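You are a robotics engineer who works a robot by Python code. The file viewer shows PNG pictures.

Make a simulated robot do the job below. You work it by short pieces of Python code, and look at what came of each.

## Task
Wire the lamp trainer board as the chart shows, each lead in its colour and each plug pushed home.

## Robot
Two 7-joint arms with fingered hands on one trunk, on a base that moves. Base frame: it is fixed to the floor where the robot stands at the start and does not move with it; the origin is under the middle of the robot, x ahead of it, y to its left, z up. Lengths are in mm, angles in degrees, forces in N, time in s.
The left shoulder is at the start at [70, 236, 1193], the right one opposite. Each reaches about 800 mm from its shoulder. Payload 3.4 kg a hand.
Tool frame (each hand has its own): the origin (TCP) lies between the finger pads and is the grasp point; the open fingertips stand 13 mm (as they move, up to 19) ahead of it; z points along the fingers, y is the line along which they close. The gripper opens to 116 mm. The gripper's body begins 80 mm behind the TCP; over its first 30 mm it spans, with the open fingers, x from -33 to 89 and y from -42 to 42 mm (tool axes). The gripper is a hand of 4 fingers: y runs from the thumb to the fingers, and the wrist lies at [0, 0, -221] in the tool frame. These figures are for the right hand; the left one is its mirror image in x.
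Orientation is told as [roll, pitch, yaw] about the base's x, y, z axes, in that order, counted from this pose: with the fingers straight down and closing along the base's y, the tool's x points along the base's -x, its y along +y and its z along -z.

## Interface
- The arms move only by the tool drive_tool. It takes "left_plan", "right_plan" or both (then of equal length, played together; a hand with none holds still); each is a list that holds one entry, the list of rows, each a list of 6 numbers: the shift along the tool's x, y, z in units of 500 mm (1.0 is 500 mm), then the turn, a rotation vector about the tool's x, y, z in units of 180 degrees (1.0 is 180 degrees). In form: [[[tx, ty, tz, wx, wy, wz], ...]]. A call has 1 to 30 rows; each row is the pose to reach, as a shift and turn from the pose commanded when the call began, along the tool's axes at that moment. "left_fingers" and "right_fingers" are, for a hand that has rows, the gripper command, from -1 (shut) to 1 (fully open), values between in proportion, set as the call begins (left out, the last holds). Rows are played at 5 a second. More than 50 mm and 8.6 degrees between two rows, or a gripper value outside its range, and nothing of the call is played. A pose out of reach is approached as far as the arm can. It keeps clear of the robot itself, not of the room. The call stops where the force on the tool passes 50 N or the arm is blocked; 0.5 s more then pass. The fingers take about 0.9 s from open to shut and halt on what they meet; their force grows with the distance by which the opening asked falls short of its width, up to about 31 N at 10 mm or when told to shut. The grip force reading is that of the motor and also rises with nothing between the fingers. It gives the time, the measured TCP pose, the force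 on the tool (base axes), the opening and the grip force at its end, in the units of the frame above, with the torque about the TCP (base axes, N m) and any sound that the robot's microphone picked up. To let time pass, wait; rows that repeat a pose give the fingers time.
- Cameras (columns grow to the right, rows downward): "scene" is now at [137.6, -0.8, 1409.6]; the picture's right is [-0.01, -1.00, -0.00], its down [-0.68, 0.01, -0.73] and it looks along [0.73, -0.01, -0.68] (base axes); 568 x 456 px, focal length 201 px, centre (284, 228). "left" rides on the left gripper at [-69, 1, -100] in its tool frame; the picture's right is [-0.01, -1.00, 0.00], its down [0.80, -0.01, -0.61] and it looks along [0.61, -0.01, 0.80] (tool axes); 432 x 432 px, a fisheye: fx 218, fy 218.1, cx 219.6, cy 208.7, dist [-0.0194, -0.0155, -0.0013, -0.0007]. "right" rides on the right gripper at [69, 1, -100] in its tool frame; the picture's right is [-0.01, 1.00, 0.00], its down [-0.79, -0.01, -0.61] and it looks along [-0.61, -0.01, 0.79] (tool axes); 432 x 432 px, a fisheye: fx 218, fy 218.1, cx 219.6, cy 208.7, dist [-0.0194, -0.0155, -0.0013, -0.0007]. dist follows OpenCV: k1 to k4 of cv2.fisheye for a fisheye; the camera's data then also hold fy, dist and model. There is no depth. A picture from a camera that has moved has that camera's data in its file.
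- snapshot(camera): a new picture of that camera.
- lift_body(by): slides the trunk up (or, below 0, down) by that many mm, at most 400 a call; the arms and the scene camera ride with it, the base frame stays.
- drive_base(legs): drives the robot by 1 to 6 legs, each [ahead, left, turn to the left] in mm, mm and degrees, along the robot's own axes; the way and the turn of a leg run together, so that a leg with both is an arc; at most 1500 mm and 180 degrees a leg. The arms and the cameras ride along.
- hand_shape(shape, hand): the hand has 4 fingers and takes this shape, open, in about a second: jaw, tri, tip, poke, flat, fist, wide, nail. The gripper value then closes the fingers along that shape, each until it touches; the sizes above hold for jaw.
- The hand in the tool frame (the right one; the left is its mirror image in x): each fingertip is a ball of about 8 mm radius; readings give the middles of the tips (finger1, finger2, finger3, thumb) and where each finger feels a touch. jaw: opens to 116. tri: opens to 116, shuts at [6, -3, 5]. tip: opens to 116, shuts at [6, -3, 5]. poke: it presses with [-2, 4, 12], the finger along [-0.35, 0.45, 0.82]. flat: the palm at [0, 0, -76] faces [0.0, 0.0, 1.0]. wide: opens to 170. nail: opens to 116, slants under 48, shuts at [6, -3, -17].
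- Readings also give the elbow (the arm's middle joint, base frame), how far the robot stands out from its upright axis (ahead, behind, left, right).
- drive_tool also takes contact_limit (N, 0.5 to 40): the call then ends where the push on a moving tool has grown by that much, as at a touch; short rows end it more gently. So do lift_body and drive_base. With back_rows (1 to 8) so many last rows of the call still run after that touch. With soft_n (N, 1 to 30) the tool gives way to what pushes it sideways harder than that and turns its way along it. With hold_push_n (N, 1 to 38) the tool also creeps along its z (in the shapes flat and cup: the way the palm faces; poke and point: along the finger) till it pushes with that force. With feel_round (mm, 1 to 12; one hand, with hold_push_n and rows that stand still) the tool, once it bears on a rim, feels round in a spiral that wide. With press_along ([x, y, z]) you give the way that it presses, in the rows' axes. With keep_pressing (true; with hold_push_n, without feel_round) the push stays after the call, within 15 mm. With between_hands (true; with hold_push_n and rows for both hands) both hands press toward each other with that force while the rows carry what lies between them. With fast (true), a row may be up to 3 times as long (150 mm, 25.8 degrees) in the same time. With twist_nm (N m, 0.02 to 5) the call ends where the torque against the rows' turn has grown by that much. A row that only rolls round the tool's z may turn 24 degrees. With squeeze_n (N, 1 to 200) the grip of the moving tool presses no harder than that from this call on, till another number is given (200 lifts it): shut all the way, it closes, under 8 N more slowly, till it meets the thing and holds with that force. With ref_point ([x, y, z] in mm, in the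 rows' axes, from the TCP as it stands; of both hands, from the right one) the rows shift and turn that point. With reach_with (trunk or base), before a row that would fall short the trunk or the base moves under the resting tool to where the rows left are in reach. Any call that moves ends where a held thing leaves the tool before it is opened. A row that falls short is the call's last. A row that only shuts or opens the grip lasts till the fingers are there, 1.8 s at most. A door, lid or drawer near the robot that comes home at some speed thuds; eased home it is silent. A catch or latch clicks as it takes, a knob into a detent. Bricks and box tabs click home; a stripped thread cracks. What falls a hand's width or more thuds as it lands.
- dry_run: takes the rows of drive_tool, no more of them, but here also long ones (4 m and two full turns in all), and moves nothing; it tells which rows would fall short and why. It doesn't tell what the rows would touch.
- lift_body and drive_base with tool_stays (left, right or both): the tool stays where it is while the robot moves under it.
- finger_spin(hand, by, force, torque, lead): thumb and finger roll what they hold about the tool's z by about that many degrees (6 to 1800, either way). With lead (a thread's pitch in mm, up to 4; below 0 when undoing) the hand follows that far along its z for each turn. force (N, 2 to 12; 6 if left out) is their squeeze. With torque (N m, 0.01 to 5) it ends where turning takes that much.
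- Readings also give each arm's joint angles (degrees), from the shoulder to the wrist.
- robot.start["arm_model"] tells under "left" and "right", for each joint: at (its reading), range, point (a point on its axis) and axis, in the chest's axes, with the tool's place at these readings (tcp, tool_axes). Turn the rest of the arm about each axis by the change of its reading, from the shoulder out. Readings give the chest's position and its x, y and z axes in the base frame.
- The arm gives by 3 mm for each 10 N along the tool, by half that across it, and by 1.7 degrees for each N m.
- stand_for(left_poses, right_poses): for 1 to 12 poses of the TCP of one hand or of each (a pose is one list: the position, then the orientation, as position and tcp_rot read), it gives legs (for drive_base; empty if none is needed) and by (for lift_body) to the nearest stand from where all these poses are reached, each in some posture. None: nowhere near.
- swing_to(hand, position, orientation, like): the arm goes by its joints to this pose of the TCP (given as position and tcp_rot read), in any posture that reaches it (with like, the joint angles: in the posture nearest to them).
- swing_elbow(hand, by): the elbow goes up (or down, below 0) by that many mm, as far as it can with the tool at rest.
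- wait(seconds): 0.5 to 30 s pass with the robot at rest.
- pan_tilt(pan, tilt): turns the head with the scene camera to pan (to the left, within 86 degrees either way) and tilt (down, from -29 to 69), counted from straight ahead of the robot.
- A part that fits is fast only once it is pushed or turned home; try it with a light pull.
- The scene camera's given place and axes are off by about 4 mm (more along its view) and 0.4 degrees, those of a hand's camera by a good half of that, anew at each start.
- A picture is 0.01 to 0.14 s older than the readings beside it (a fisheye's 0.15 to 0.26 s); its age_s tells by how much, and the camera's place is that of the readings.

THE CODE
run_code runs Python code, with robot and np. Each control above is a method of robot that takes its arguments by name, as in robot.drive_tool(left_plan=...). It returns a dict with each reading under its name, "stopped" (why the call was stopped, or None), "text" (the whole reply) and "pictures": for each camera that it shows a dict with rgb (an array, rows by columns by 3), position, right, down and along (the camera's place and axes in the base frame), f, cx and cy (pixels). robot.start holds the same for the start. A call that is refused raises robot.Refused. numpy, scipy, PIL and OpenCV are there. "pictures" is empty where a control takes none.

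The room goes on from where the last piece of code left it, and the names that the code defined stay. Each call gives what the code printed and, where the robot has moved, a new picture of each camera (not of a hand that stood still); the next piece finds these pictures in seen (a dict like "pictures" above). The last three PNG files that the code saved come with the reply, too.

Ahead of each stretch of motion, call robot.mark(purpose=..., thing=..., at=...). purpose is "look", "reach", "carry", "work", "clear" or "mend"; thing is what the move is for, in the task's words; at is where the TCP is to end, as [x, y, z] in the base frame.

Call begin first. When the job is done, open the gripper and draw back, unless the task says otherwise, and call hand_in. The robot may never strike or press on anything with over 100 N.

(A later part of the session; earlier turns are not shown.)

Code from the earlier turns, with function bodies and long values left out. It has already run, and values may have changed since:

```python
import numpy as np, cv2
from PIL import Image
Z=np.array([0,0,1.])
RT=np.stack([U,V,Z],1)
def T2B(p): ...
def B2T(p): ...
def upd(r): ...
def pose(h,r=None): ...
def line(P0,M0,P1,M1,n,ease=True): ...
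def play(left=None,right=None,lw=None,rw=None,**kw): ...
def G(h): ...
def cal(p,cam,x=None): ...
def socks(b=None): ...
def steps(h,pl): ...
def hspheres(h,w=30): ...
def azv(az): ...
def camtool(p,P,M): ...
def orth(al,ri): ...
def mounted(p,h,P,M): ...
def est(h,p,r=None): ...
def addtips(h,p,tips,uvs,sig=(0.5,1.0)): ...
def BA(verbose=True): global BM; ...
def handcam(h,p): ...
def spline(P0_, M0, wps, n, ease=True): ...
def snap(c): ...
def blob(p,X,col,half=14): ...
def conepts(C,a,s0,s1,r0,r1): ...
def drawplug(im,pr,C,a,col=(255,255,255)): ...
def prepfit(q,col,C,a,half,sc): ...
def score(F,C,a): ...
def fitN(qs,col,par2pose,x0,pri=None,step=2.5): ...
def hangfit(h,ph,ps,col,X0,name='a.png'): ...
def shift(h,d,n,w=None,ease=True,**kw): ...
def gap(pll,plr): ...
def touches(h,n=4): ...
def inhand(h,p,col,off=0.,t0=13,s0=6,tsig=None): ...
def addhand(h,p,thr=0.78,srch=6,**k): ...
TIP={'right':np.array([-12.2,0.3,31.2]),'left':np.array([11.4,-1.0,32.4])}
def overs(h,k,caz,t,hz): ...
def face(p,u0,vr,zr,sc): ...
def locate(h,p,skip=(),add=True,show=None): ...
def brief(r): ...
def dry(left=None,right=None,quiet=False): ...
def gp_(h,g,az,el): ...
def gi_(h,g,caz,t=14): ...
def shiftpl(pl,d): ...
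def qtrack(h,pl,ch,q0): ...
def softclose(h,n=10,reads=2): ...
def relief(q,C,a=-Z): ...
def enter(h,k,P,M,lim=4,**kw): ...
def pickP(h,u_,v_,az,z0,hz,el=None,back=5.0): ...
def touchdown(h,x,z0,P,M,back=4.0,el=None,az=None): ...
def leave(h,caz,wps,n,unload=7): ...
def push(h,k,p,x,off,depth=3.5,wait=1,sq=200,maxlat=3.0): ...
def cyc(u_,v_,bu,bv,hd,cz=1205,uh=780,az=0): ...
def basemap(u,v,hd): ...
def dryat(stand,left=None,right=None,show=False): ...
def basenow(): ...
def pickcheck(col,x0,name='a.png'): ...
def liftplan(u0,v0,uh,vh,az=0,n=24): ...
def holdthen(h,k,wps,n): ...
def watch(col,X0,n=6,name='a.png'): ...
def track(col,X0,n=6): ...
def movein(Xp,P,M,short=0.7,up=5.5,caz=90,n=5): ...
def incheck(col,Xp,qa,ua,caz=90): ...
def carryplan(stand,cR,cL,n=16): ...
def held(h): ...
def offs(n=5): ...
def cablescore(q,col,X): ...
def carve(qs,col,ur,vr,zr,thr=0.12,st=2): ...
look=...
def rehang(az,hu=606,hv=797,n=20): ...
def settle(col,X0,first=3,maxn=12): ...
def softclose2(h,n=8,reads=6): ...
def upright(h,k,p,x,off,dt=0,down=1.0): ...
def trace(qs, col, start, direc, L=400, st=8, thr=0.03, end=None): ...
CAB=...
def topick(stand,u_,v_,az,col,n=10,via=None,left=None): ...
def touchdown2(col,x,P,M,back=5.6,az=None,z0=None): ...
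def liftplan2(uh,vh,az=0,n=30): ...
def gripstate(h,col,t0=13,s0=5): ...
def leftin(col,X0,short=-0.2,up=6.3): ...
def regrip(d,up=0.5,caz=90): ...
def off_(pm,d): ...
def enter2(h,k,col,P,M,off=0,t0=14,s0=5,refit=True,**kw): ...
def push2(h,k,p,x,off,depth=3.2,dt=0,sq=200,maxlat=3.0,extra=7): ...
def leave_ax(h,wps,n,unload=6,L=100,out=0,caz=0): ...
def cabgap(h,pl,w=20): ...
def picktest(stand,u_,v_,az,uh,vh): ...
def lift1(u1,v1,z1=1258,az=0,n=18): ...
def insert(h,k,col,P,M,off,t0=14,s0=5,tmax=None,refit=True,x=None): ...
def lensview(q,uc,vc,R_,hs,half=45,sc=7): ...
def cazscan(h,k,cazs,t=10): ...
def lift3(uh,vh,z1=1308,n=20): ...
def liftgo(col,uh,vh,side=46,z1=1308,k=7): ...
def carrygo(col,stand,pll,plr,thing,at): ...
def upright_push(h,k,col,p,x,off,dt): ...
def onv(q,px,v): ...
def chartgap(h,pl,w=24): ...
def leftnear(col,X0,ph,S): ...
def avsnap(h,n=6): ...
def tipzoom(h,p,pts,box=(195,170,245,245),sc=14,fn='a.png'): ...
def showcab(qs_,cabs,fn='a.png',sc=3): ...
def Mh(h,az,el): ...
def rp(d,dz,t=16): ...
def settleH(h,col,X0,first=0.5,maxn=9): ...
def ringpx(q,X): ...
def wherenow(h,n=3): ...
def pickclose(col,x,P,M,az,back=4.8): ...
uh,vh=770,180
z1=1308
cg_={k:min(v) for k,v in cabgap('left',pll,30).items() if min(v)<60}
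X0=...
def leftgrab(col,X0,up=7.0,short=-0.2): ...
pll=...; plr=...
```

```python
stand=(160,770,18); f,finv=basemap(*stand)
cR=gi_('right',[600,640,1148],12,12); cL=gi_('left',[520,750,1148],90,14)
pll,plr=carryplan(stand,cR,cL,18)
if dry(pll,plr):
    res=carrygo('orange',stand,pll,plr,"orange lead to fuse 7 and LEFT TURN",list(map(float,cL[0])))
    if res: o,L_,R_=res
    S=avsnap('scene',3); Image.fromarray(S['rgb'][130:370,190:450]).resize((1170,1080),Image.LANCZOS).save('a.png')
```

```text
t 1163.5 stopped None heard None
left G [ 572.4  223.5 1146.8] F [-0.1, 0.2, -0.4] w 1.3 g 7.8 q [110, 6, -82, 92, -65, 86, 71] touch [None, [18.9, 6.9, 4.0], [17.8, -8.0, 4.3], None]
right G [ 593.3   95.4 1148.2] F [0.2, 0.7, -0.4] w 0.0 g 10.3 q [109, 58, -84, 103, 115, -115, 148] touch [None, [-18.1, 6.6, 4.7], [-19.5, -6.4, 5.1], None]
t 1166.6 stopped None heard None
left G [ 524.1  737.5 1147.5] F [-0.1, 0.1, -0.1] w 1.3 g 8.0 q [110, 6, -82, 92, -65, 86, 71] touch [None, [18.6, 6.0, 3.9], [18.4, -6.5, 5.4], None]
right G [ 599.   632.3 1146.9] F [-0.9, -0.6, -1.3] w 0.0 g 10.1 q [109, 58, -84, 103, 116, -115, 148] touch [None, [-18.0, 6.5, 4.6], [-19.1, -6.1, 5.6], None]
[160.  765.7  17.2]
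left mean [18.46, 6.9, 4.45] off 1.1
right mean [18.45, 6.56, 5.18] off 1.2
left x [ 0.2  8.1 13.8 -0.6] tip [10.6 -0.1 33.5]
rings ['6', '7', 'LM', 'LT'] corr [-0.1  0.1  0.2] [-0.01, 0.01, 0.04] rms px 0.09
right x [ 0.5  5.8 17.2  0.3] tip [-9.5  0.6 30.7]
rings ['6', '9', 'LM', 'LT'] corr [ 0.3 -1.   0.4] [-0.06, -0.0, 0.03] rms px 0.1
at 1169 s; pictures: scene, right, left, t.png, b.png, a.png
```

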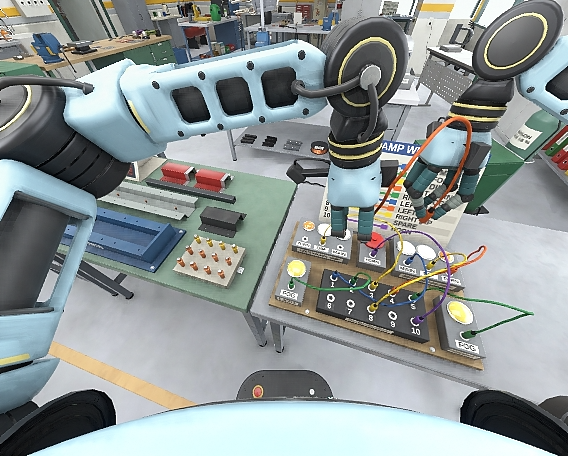

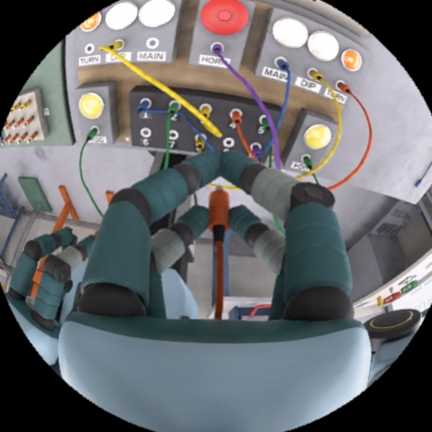

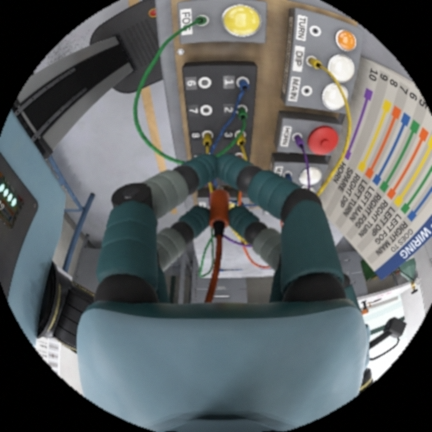

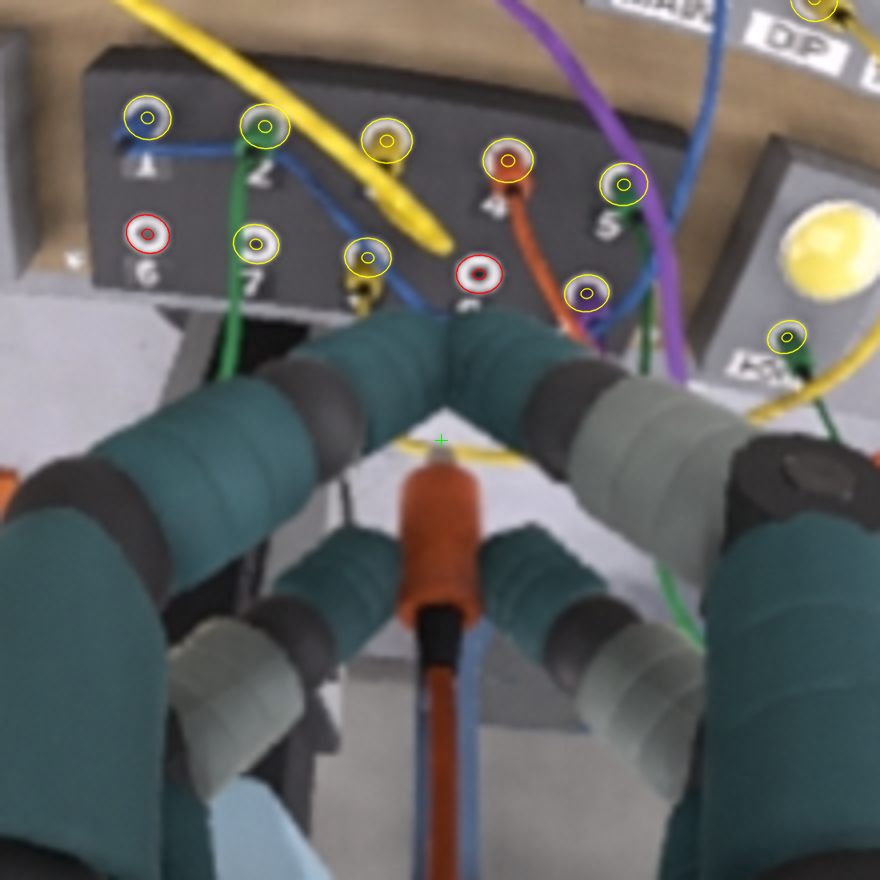

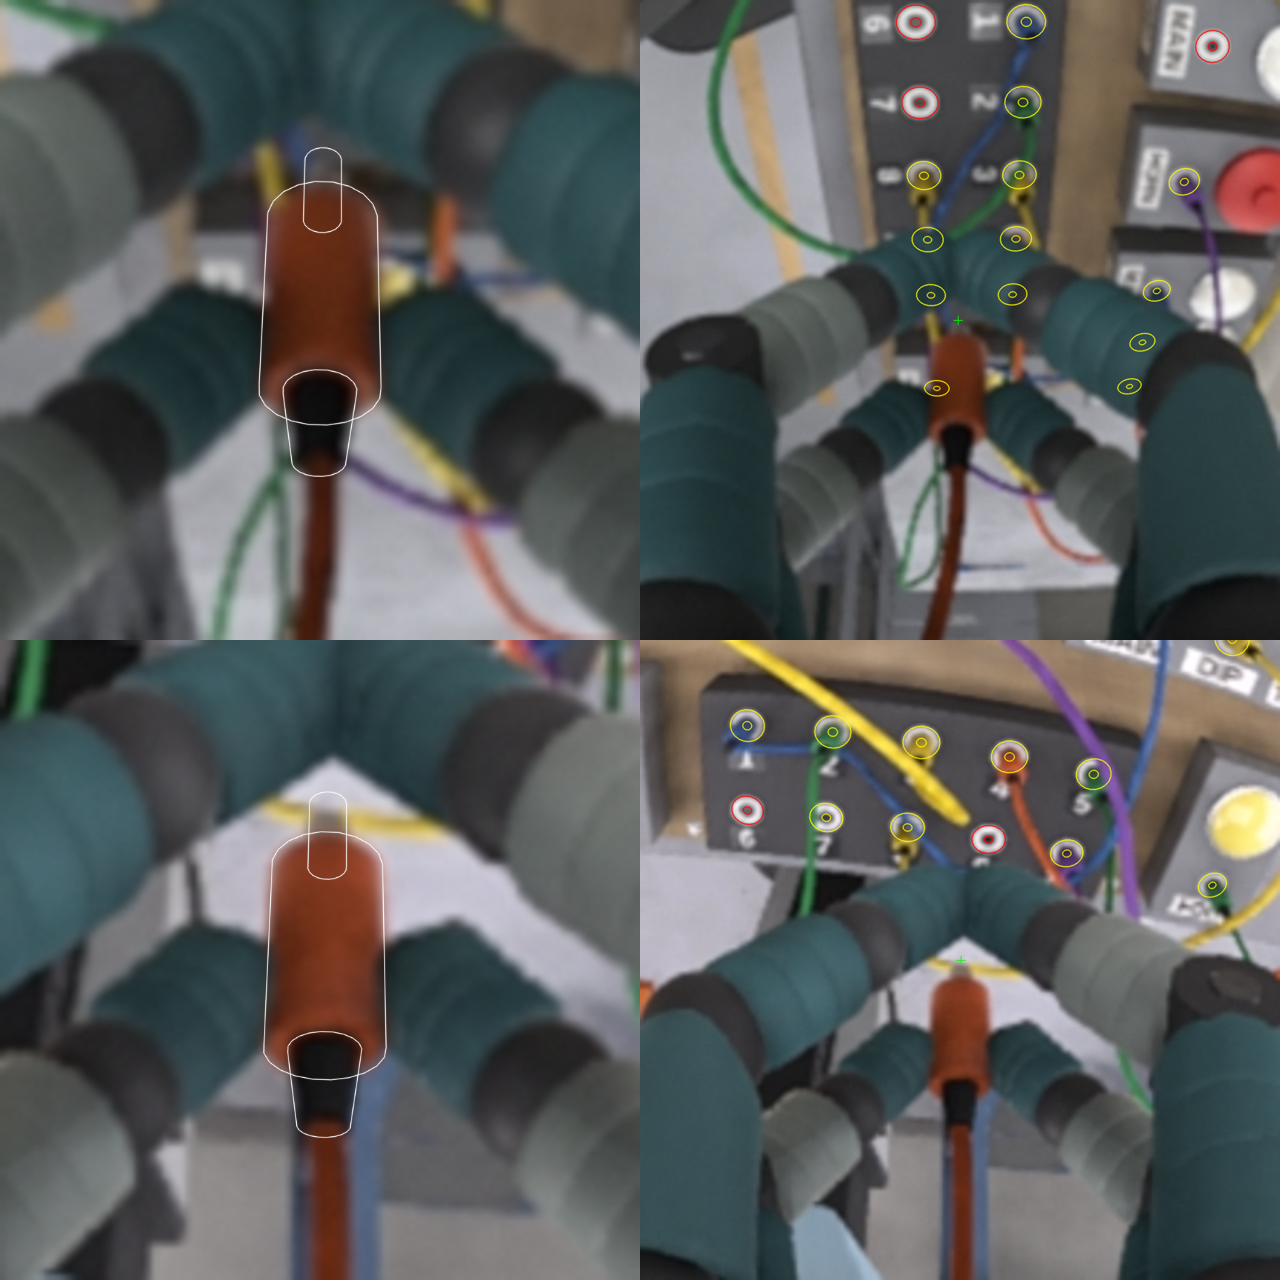

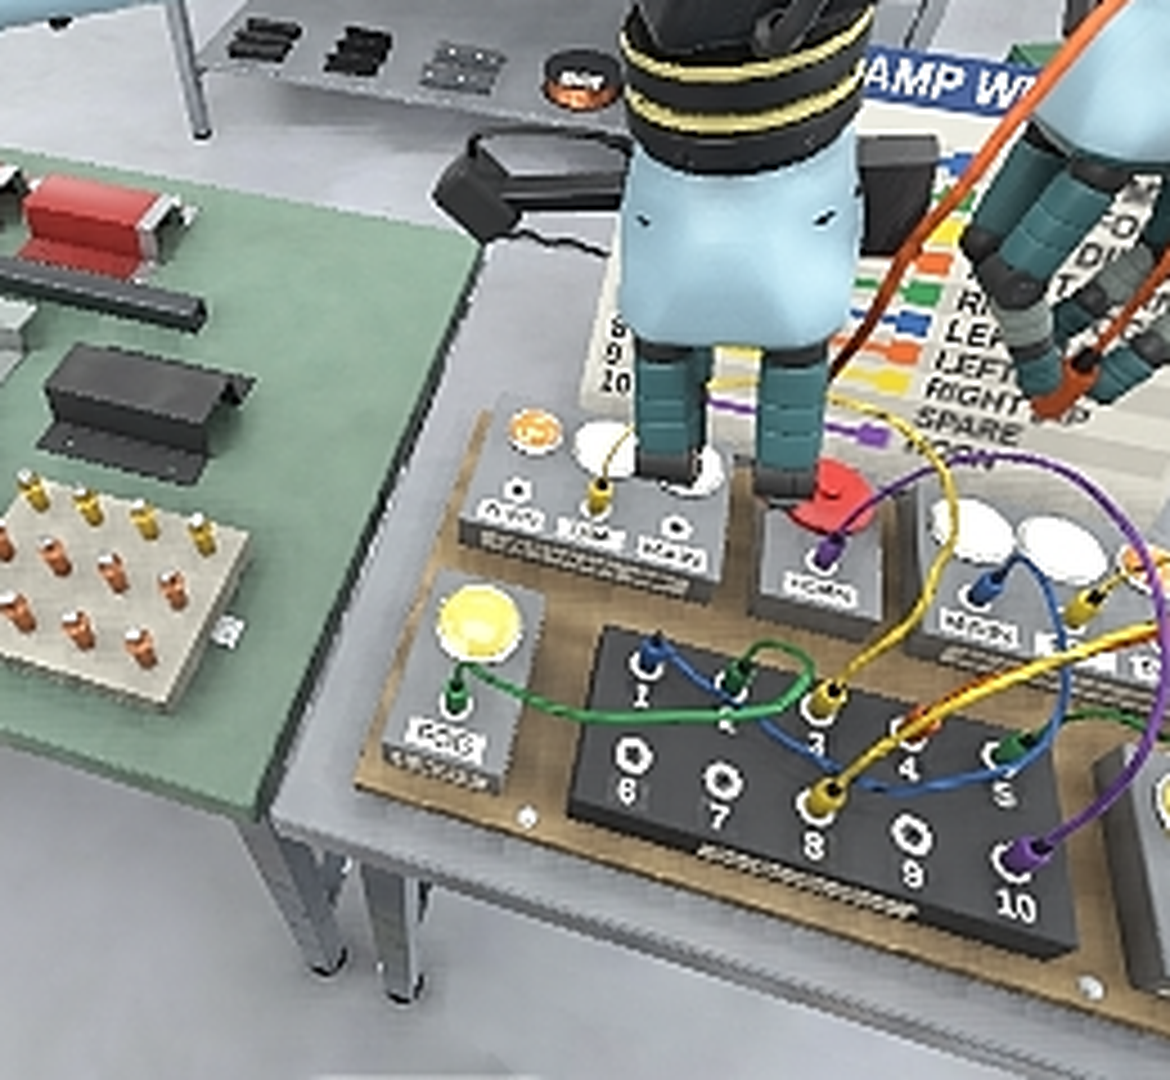

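```python
qs=cal(S,'scene'); ql=cal(mounted(L_[0],'left',L_[2],L_[3]),'left'); qr=cal(mounted(R_[0],'right',R_[2],R_[3]),'right')
cg=trace([ql,qs],'green',[502,853,934],[0,0,1],L=376); print(np.round(cg[::3]).astype(int).tolist(), cg[-1])
cg2=trace([ql,qs],'green',[560,698,934],[0,0,1],L=376); print(np.round(cg2[::3]).astype(int).tolist(), cg2[-1])
showcab([ql,qs],{'purple10':cg2,'g':cg})
```

```text
[[502, 853, 934], [500, 850, 958], [490, 845, 979], [479, 837, 999], [468, 823, 1014], [459, 806, 1029], [450, 790, 1043], [448, 771, 1058], [455, 749, 1064], [463, 728, 1057], [477, 710, 1051], [493, 697, 1039], [509, 691, 1022], [526, 685, 1006], [535, 679, 985], [543, 674, 963]] [548.2 670.2 948.1]
[[560, 698, 934], [558, 698, 958], [549, 691, 979], [534, 686, 997], [519, 688, 1015], [502, 695, 1031], [484, 703, 1044], [469, 718, 1054], [459, 738, 1061], [451, 761, 1063], [449, 783, 1055], [454, 799, 1038], [463, 814, 1022], [473, 829, 1006], [485, 841, 990], [495, 848, 969]] [501.9 850.7 954.9]
at 1169 s; pictures: none, as the robot has not moved
```

```python
CAB['green2']=np.vstack([cg2,[502,853,934]])
xl,tip,a,im=inhand('left',L_[0],'orange',-0.2,14,8,4); TIP['left']=tip; print(xl,tip)
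def clear7(pm,fin=False):
    c_,rad=hspheres('left',14)
    c_=np.vstack([c_,TIP['left'],TIP['left']*0.6+G('left')*0.4]+([[45,0,-90],[45,0,-108]] if fin else [])); rad=np.r_[rad,3,7,[10,10] if fin else []]
    P,M=pm; o={}
    for k,cb in CAB.items():
        d=np.vstack([np.linspace(a,b,4) for a,b in zip(cb[:-1],cb[1:])])@RT.T
        o[k]=float((np.linalg.norm((P+c_@M.T)[:,None]-d[None],axis=2)-rad[:,None]).min()-2)
    return o
for caz in (80,90):
  for hz in (170,140,110,90,70,50,35,18,0,-10):
    print(caz,hz,[ (d,round(min(clear7(off_(overs('left','7',caz,16,hz),T2B([d[0],d[1],0]))).values()))) for d in((0,0),(5,10),(10,20),(15,30),(20,45))], 'fin',round(clear7(overs('left','7',caz,16,hz),True)['green2']))
```

```text
[ 0.2  9.1 14.7 -0.7] [11.2 -0.2 34.6]
80 170 [((0, 0), 27), ((5, 10), 30), ((10, 20), 36), ((15, 30), 44), ((20, 45), 53)] fin 27
80 140 [((0, 0), 3), ((5, 10), 11), ((10, 20), 21), ((15, 30), 29), ((20, 45), 38)] fin 3
80 110 [((0, 0), -9), ((5, 10), 2), ((10, 20), 12), ((15, 30), 20), ((20, 45), 31)] fin -9
80 90 [((0, 0), -6), ((5, 10), -1), ((10, 20), 6), ((15, 30), 14), ((20, 45), 24)] fin -6
80 70 [((0, 0), -6), ((5, 10), 0), ((10, 20), 8), ((15, 30), 16), ((20, 45), 24)] fin -6
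80 50 [((0, 0), -4), ((5, 10), 5), ((10, 20), 14), ((15, 30), 23), ((20, 45), 21)] fin -4
80 35 [((0, 0), 1), ((5, 10), 9), ((10, 20), 18), ((15, 30), 25), ((20, 45), 24)] fin 1
80 18 [((0, 0), 6), ((5, 10), 15), ((10, 20), 18), ((15, 30), 16), ((20, 45), 19)] fin 1
80 0 [((0, 0), 3), ((5, 10), 10), ((10, 20), 9), ((15, 30), 12), ((20, 45), 11)] fin -7
80 -10 [((0, 0), 4), ((5, 10), 9), ((10, 20), 7), ((15, 30), 10), ((20, 45), 5)] fin -2
90 170 [((0, 0), 27), ((5, 10), 30), ((10, 20), 36), ((15, 30), 44), ((20, 45), 52)] fin 27
90 140 [((0, 0), 3), ((5, 10), 11), ((10, 20), 21), ((15, 30), 28), ((20, 45), 37)] fin 3
90 110 [((0, 0), -8), ((5, 10), -1), ((10, 20), 9), ((15, 30), 17), ((20, 45), 27)] fin -8
90 90 [((0, 0), -6), ((5, 10), -3), ((10, 20), 1), ((15, 30), 9), ((20, 45), 19)] fin -6
90 70 [((0, 0), -4), ((5, 10), -4), ((10, 20), 3), ((15, 30), 11), ((20, 45), 17)] fin -4
90 50 [((0, 0), -9), ((5, 10), -1), ((10, 20), 8), ((15, 30), 17), ((20, 45), 18)] fin -9
90 35 [((0, 0), -3), ((5, 10), 4), ((10, 20), 13), ((15, 30), 20), ((20, 45), 19)] fin -3
90 18 [((0, 0), 7), ((5, 10), 15), ((10, 20), 19), ((15, 30), 22), ((20, 45), 17)] fin 1
90 0 [((0, 0), 8), ((5, 10), 8), ((10, 20), 9), ((15, 30), 12), ((20, 45), 11)] fin -7
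90 -10 [((0, 0), 6), ((5, 10), 5), ((10, 20), 4), ((15, 30), 7), ((20, 45), 6)] fin -2
at 1169 s; pictures: none, as the robot has not moved
```

```python
w7=[off_(overs('left','7',88,16,hz),T2B([du,dv,0])) for hz,du,dv in((140,17,34),(75,15,30),(48,10,21),(30,4,9),(18,0,0))]
pll=spline(*pose('left'),w7,17); plr=line(*pose('right'),*gi_('right',[580,646,1112],12,12),17)
print(steps('left',pll),gap(pll,plr)); print([round(min(clear7(pm).values())) for pm in pll]); print({k:min(v) for k,v in cabgap('right',plr,14).items() if min(v)<50})
if dry(pll,plr) and min(gap(pll,plr)[0])>35:
    robot.mark(purpose="carry",thing="orange plug to fuse 7",at=list(map(float,pll[-1][0])))
    r=play(left=pll,right=plr)
    if held('left') and held('right'):
        o=offs(3); pL,xl,PL,ML,im=look('left','orange',o['left']-1.3,14,8.5); print(B2T(PL+ML@TIP['left']-socks()['7'])); Image.fromarray(im).save('a.png')
    S=snap('scene'); Image.fromarray(S['rgb'][150:370,230:470]).resize((1080,990),Image.LANCZOS).save('b.png')
```

```text
(np.float64(14.145590480513716), np.float64(0.4269978784353509)) ([68, 69, 70, 72, 73, 74, 76, 80, 83, 83, 82, 81, 80, 76, 71, 66, 63], [129, 129, 129, 130, 132, 135, 139, 143, 149, 154, 160, 166, 172, 177, 181, 185, 188])
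[72, 64, 58, 51, 42, 34, 28, 23, 18, 11, 10, 13, 11, 8, 7, 9, 8]
{'purple10': 46, 'yellow3': 25}
t 1172.5 stopped None heard None
left G [501.7 698.9 948.9] F [-0.6, -0.4, -0.3] w 1.3 g 7.4 q [93, 1, -100, 100, -86, 64, 78] touch [None, [19.1, 6.7, 3.9], [17.5, -7.2, 5.8], None]
right G [ 579.3  645.2 1111.2] F [0.7, 0.9, -0.4] w 0.0 g 10.2 q [115, 60, -96, 111, 117, -106, 149] touch [None, [-17.9, 7.1, 4.7], [-18.6, -5.8, 5.5], None]
left mean [18.57, 6.82, 4.6] off 0.9
right mean [18.57, 6.43, 4.88] off 0.9
left x [-0.   8.8 13.4 -0.3] tip [12.1 -0.2 34.5]
rings ['6', 'LM'] corr [-0.7  0.1 -0.1] [-0.0, -0.0, -0.02] rms px 0.03
[-0.9 -1.2 18.9]
at 1174 s; pictures: scene, right, left, t.png, a.png, b.png
```

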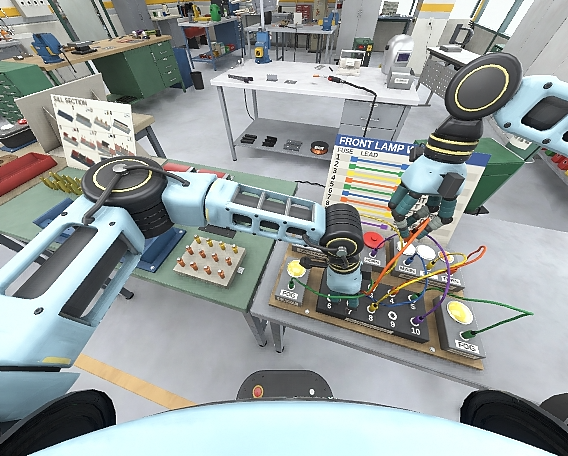

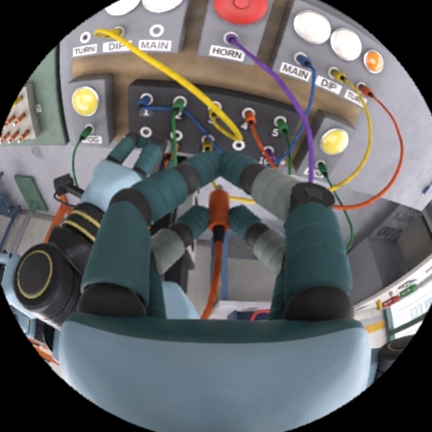

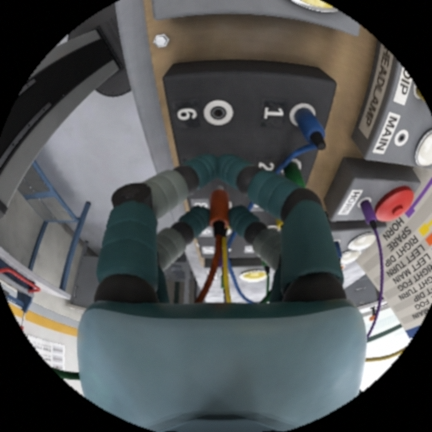

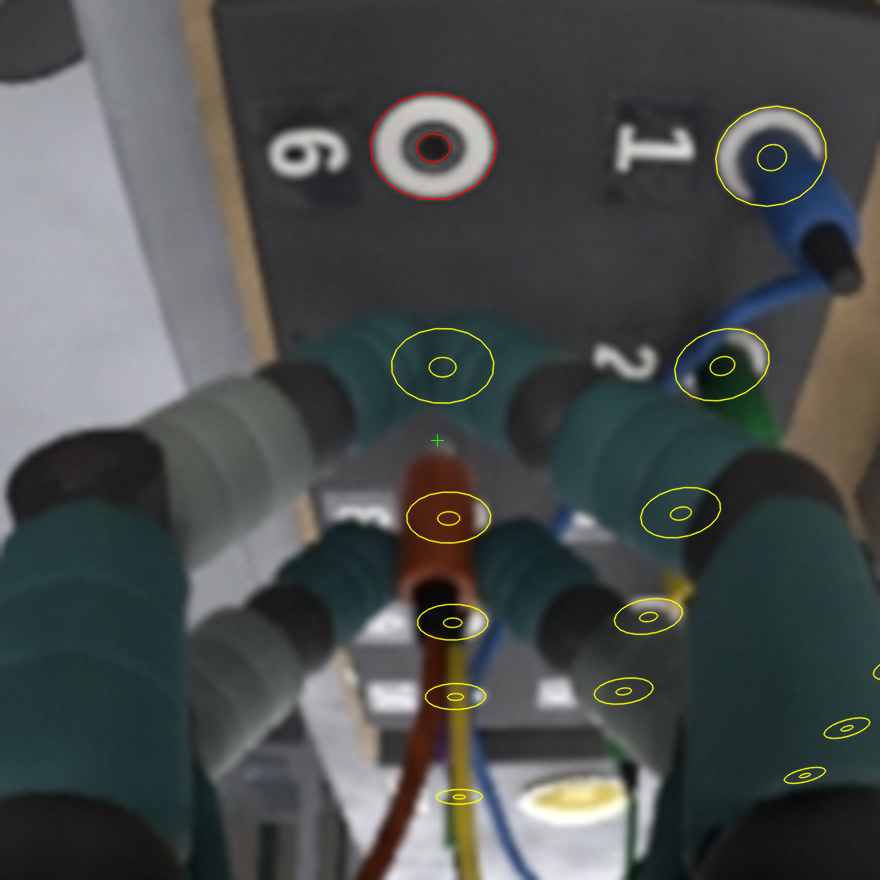

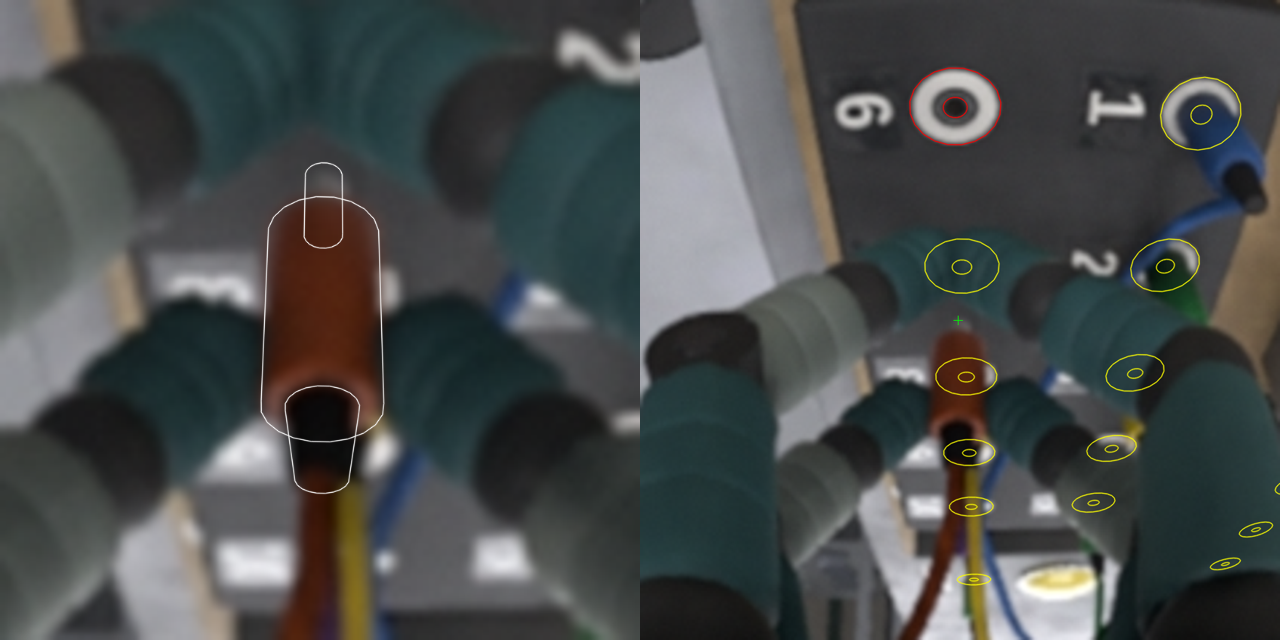

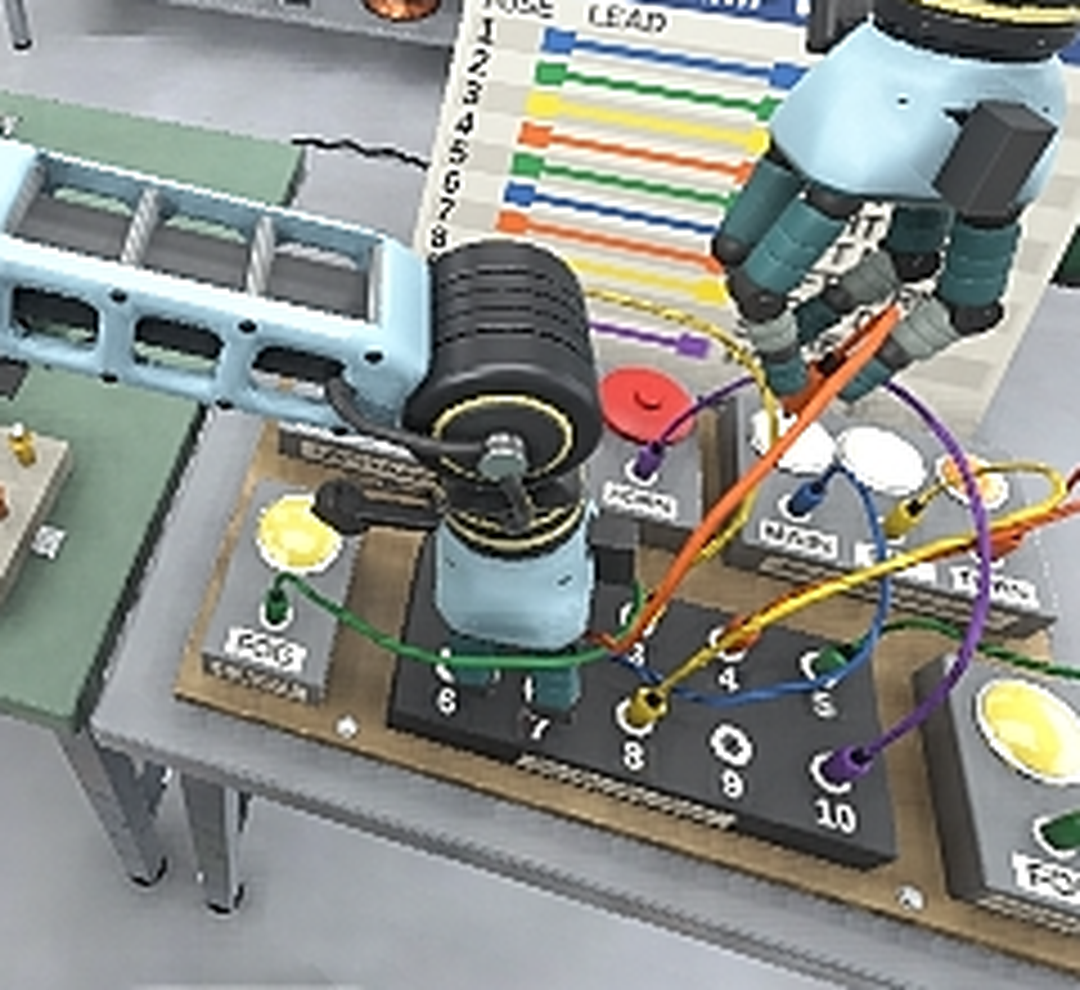

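```python
TIP['left']=TIP['left']+np.array([0.3,0,0])
pL,xl,ok=insert('left','7','orange',PL,ML,-0.4,14,8.8,tmax=15,refit=False,x=xl); print(ok)
```

```text
t 1176.4 stopped stopped in row 9 (left hand): the force on the tool changed by as much as was asked; the commanded pose now lies on the row's line, as far along as the tool got heard None
left G [503.  700.  925.6] F [-0.1, 0.5, -1.4] w 1.3 g 8.3 q [91, 1, -103, 99, -88, 62, 78] touch [None, [19.1, 7.3, 4.8], [18.3, -7.0, 5.5], None]
right G [ 579.7  645.1 1110.9] F [0.1, 1.0, -0.3] w 0.0 g 9.9 q [115, 60, -96, 111, 117, -106, 149] touch [None, [-18.7, 7.4, 5.1], [-19.1, -6.1, 5.6], None]
rings ['6', 'LM'] corr [-0.3 -0.   0.1] [-0.01, -0.02, -0.03] rms px 0.04
tip - socket [ 0.8  0.2 -3.8]
rings ['6', 'LM'] corr [-0.3 -0.   0.1] [-0.01, -0.02, -0.03] rms px 0.04
x None tip-socket [ 0.8  0.2 -3.8] t 16.3 G [502.8 699.8 926.3]
rings ['6', 'LM'] corr [-0.3 -0.   0.1] [-0.01, -0.02, -0.03] rms px 0.04
depth 3.8 seat 19.1 dt 1.3
rings ['6', 'LM'] corr [-0.3 -0.   0.1] [-0.01, -0.02, -0.03] rms px 0.04
grip off axis [0.6 2.  0. ]
t 1178.3 stopped None heard snap
left G [502.5 698.8 920.3] F [-0.8, -0.2, 13.0] w 2.5 g 30.9 q [91, 0, -103, 98, -88, 62, 78] touch [None, [18.7, 7.5, 4.5], [17.7, -7.2, 3.7], None]
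right G [ 578.8  645.3 1111.2] F [0.0, -0.5, 0.8] w 0.0 g 10.0 q [115, 60, -96, 111, 117, -106, 149] touch [None, [-18.8, 7.0, 4.7], [-18.7, -6.1, 4.9], None]
down 5.4
rings ['6', 'LM'] corr [-0.6 -0.1  0.3] [-0.0, -0.01, -0.01] rms px 0.02
tip - socket [  0.5  -0.8 -10.2]
SNAP 7
True
at 1178 s; pictures: scene, left, a.png
```

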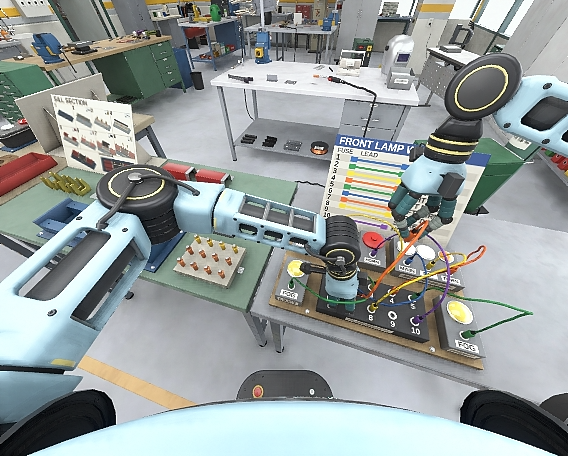

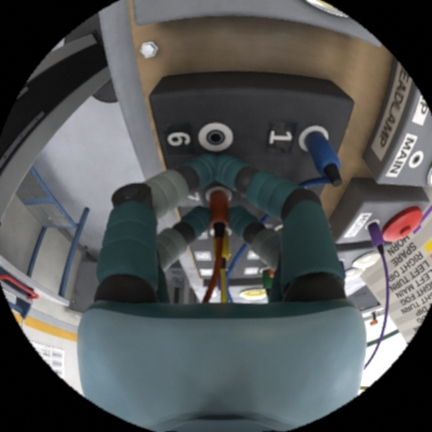

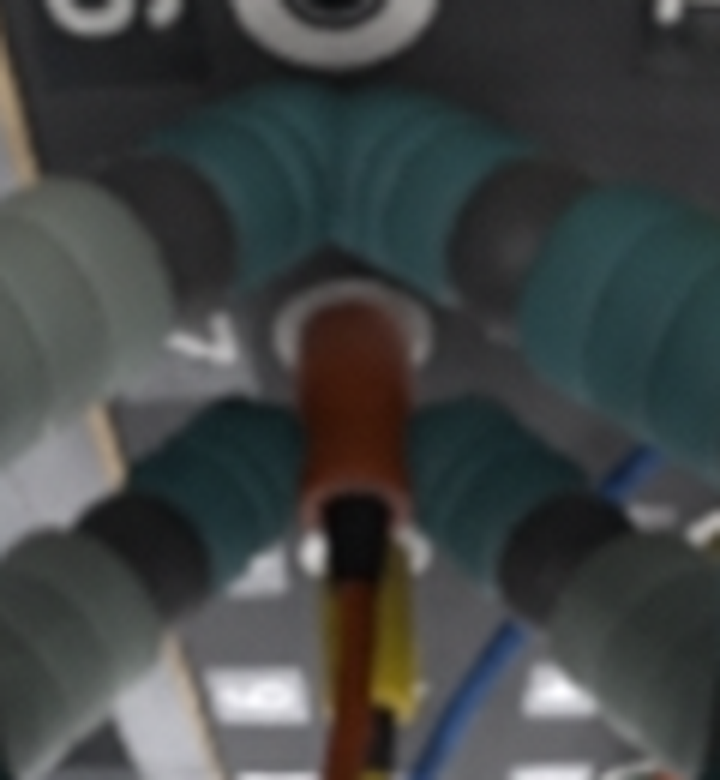

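```python
P,M=pose('left'); g0=B2T(P+M@G('left')); print(g0)
wp=[(P+T2B([du,dv,dz]),M) for du,dv,dz in((0,0,3),(0,0,5),(0,3,12),(1,10,22),(3,19,34),(8,28,50),(12,34,68),(15,38,88),(16,42,110),(16,46,132))]
def clearH(h,pm,w=20):
    o=cabgap(h,[pm],w); return min(v[0] for v in o.values())
print([clearH('left',pm) for pm in wp])
robot.mark(purpose="clear",thing="orange plug in fuse 7",at=list(map(float,wp[-1][0])))
r=play(left=wp[:2]+[wp[1]],lw=20)
r=play(left=wp[2:],contact_limit=3)
S=snap('scene'); Image.fromarray(S['rgb'][150:370,230:470]).resize((1080,990),Image.LANCZOS).save('b.png')
```

```text
[502.5 698.8 920.3]
[7, 7, 10, 13, 17, 14, 16, 11, 16, 26]
t 1179.7 stopped None heard None
left G [502.7 699.  920.1] F [0.2, 0.1, 1.0] w 20.0 g 0.0 q [91, -1, -103, 98, -88, 62, 78] touch [[-22.5, 19.2, 13.6], None, None, None]
right G [ 579.4  645.3 1111.2] F [-0.6, 0.7, 0.0] w 0.0 g 10.2 q [115, 60, -96, 111, 117, -106, 149] touch [None, [-17.1, 6.5, 5.0], [-19.5, -5.4, 4.9], None]
t 1186.0 stopped None heard None
left G [ 516.6  744.6 1050.1] F [-0.8, 0.6, 0.1] w 20.0 g 0.2 q [102, 10, -90, 102, -74, 75, 72] touch None
right G [ 579.4  645.3 1111.1] F [0.2, 0.1, 0.4] w 0.0 g 10.5 q [115, 60, -96, 111, 117, -106, 149] touch [None, [-17.9, 6.7, 4.5], [-18.8, -6.2, 5.2], None]
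at 1186 s; pictures: scene, left, b.png
```

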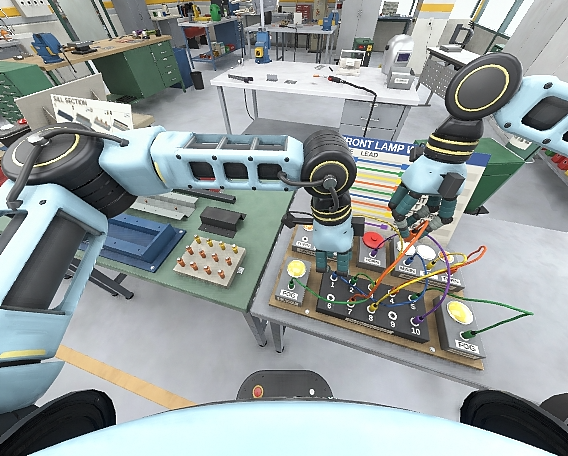

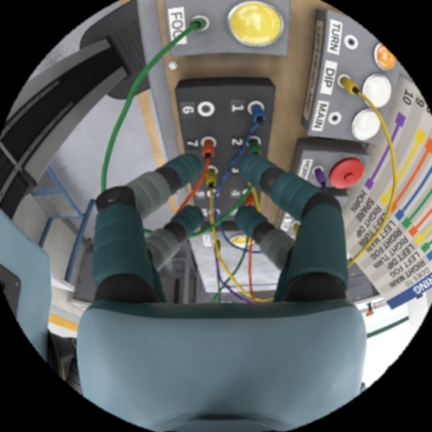

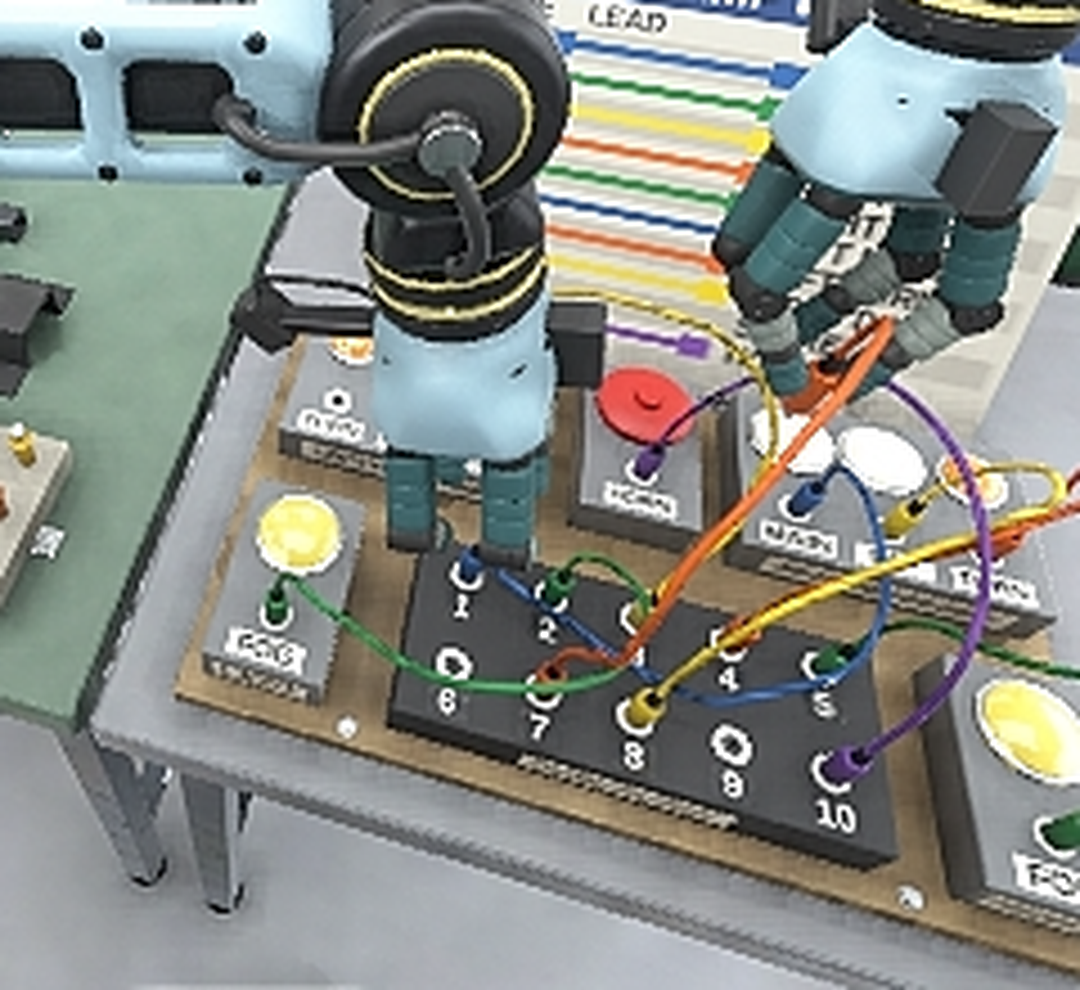

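```python
n=22; TIP['right']=np.array([-10.0,0.5,31.3])
pll=spline(*pose('left'),[gi_('left',[508,790,1110],94,14),gi_('left',[465,905,1135],105,14)],12); pll+=[pll[-1]]*(n-12)
plr=holdthen('right',4,[gi_('right',[596,735,1120],35,13),gi_('right',[636,832,1055],62,14),overs('right','LT',74,15,60),overs('right','LT',75,15,18)],n)
print(steps('left',pll),steps('right',plr)); g_=gap(pll,plr)[0]; print(g_)
print({k:min(v) for k,v in cabgap('right',plr,14).items() if min(v)<40},{k:min(v) for k,v in cabgap('left',pll,20).items() if min(v)<40},min(chartgap('right',plr)))
print([round(float(np.linalg.norm(p_+m_@G('right')-socks()['7']-Z*18))) for p_,m_ in plr])
ok=dry(pll,plr+[overs('right','LT',75,13,-10)][:0]); print(ok)
```

```text
(np.float64(18.424700553335725), np.float64(1.650020305089776)) (np.float64(23.977966824854644), np.float64(4.583541118018908))
[75, 80, 86, 97, 98, 99, 102, 106, 112, 118, 124, 129, 121, 117, 119, 123, 128, 133, 131, 129, 128, 129]
{'yellow3': 24} {'green2': 31} (285, 347)
[214, 214, 214, 214, 215, 216, 218, 220, 223, 228, 230, 231, 232, 232, 233, 234, 236, 237, 236, 232, 228, 225]
True
at 1186 s; pictures: scene
```

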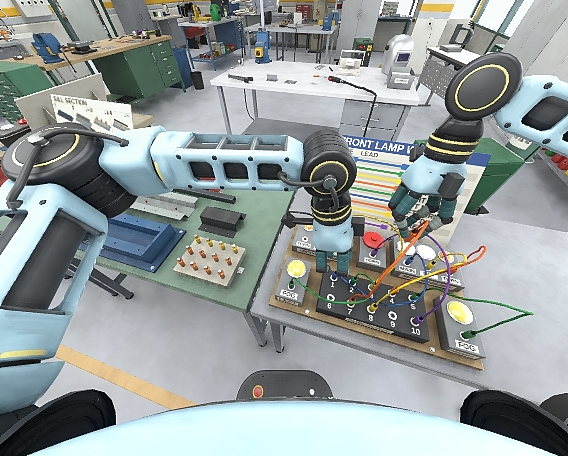

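```python
robot.mark(purpose="carry",thing="orange plug to LEFT TURN",at=list(map(float,plr[-1][0])))
r=play(left=pll,right=plr)
if held('right'):
    o=offs(3); pR,xr,PR,MR,im=look('right','orange',o['right']-0.6,19,6); print(B2T(PR+MR@TIP['right']-socks()['LT'])); Image.fromarray(im).save('a.png')
S=snap('scene'); Image.fromarray(S['rgb'][150:370,230:470]).resize((1080,990),Image.LANCZOS).save('b.png')
```

```text
t 1191.8 stopped None heard None
left G [ 466.7  905.8 1135.1] F [-0.6, -0.1, -0.5] w 20.0 g 0.1 q [110, 44, -81, 124, -63, 86, 81] touch None
right G [663.9 850.3 945.9] F [-0.2, -0.4, 0.0] w 0.0 g 9.9 q [94, 4, -106, 60, 100, -94, 86] touch [None, [-18.9, 6.9, 5.7], [-19.3, -6.4, 4.9], None]
right mean [19.0, 6.82, 5.13] off 0.0
right x [ 0.4  6.7 18.8 -0.1] tip [-10.2   0.4  31.8]
rings [] corr [0. 0. 0.] [0.0, 0.0, 0.0] rms px None
[-0.9 -1.6 17. ]
at 1193 s; pictures: scene, right, left, t.png, a.png, b.png
```

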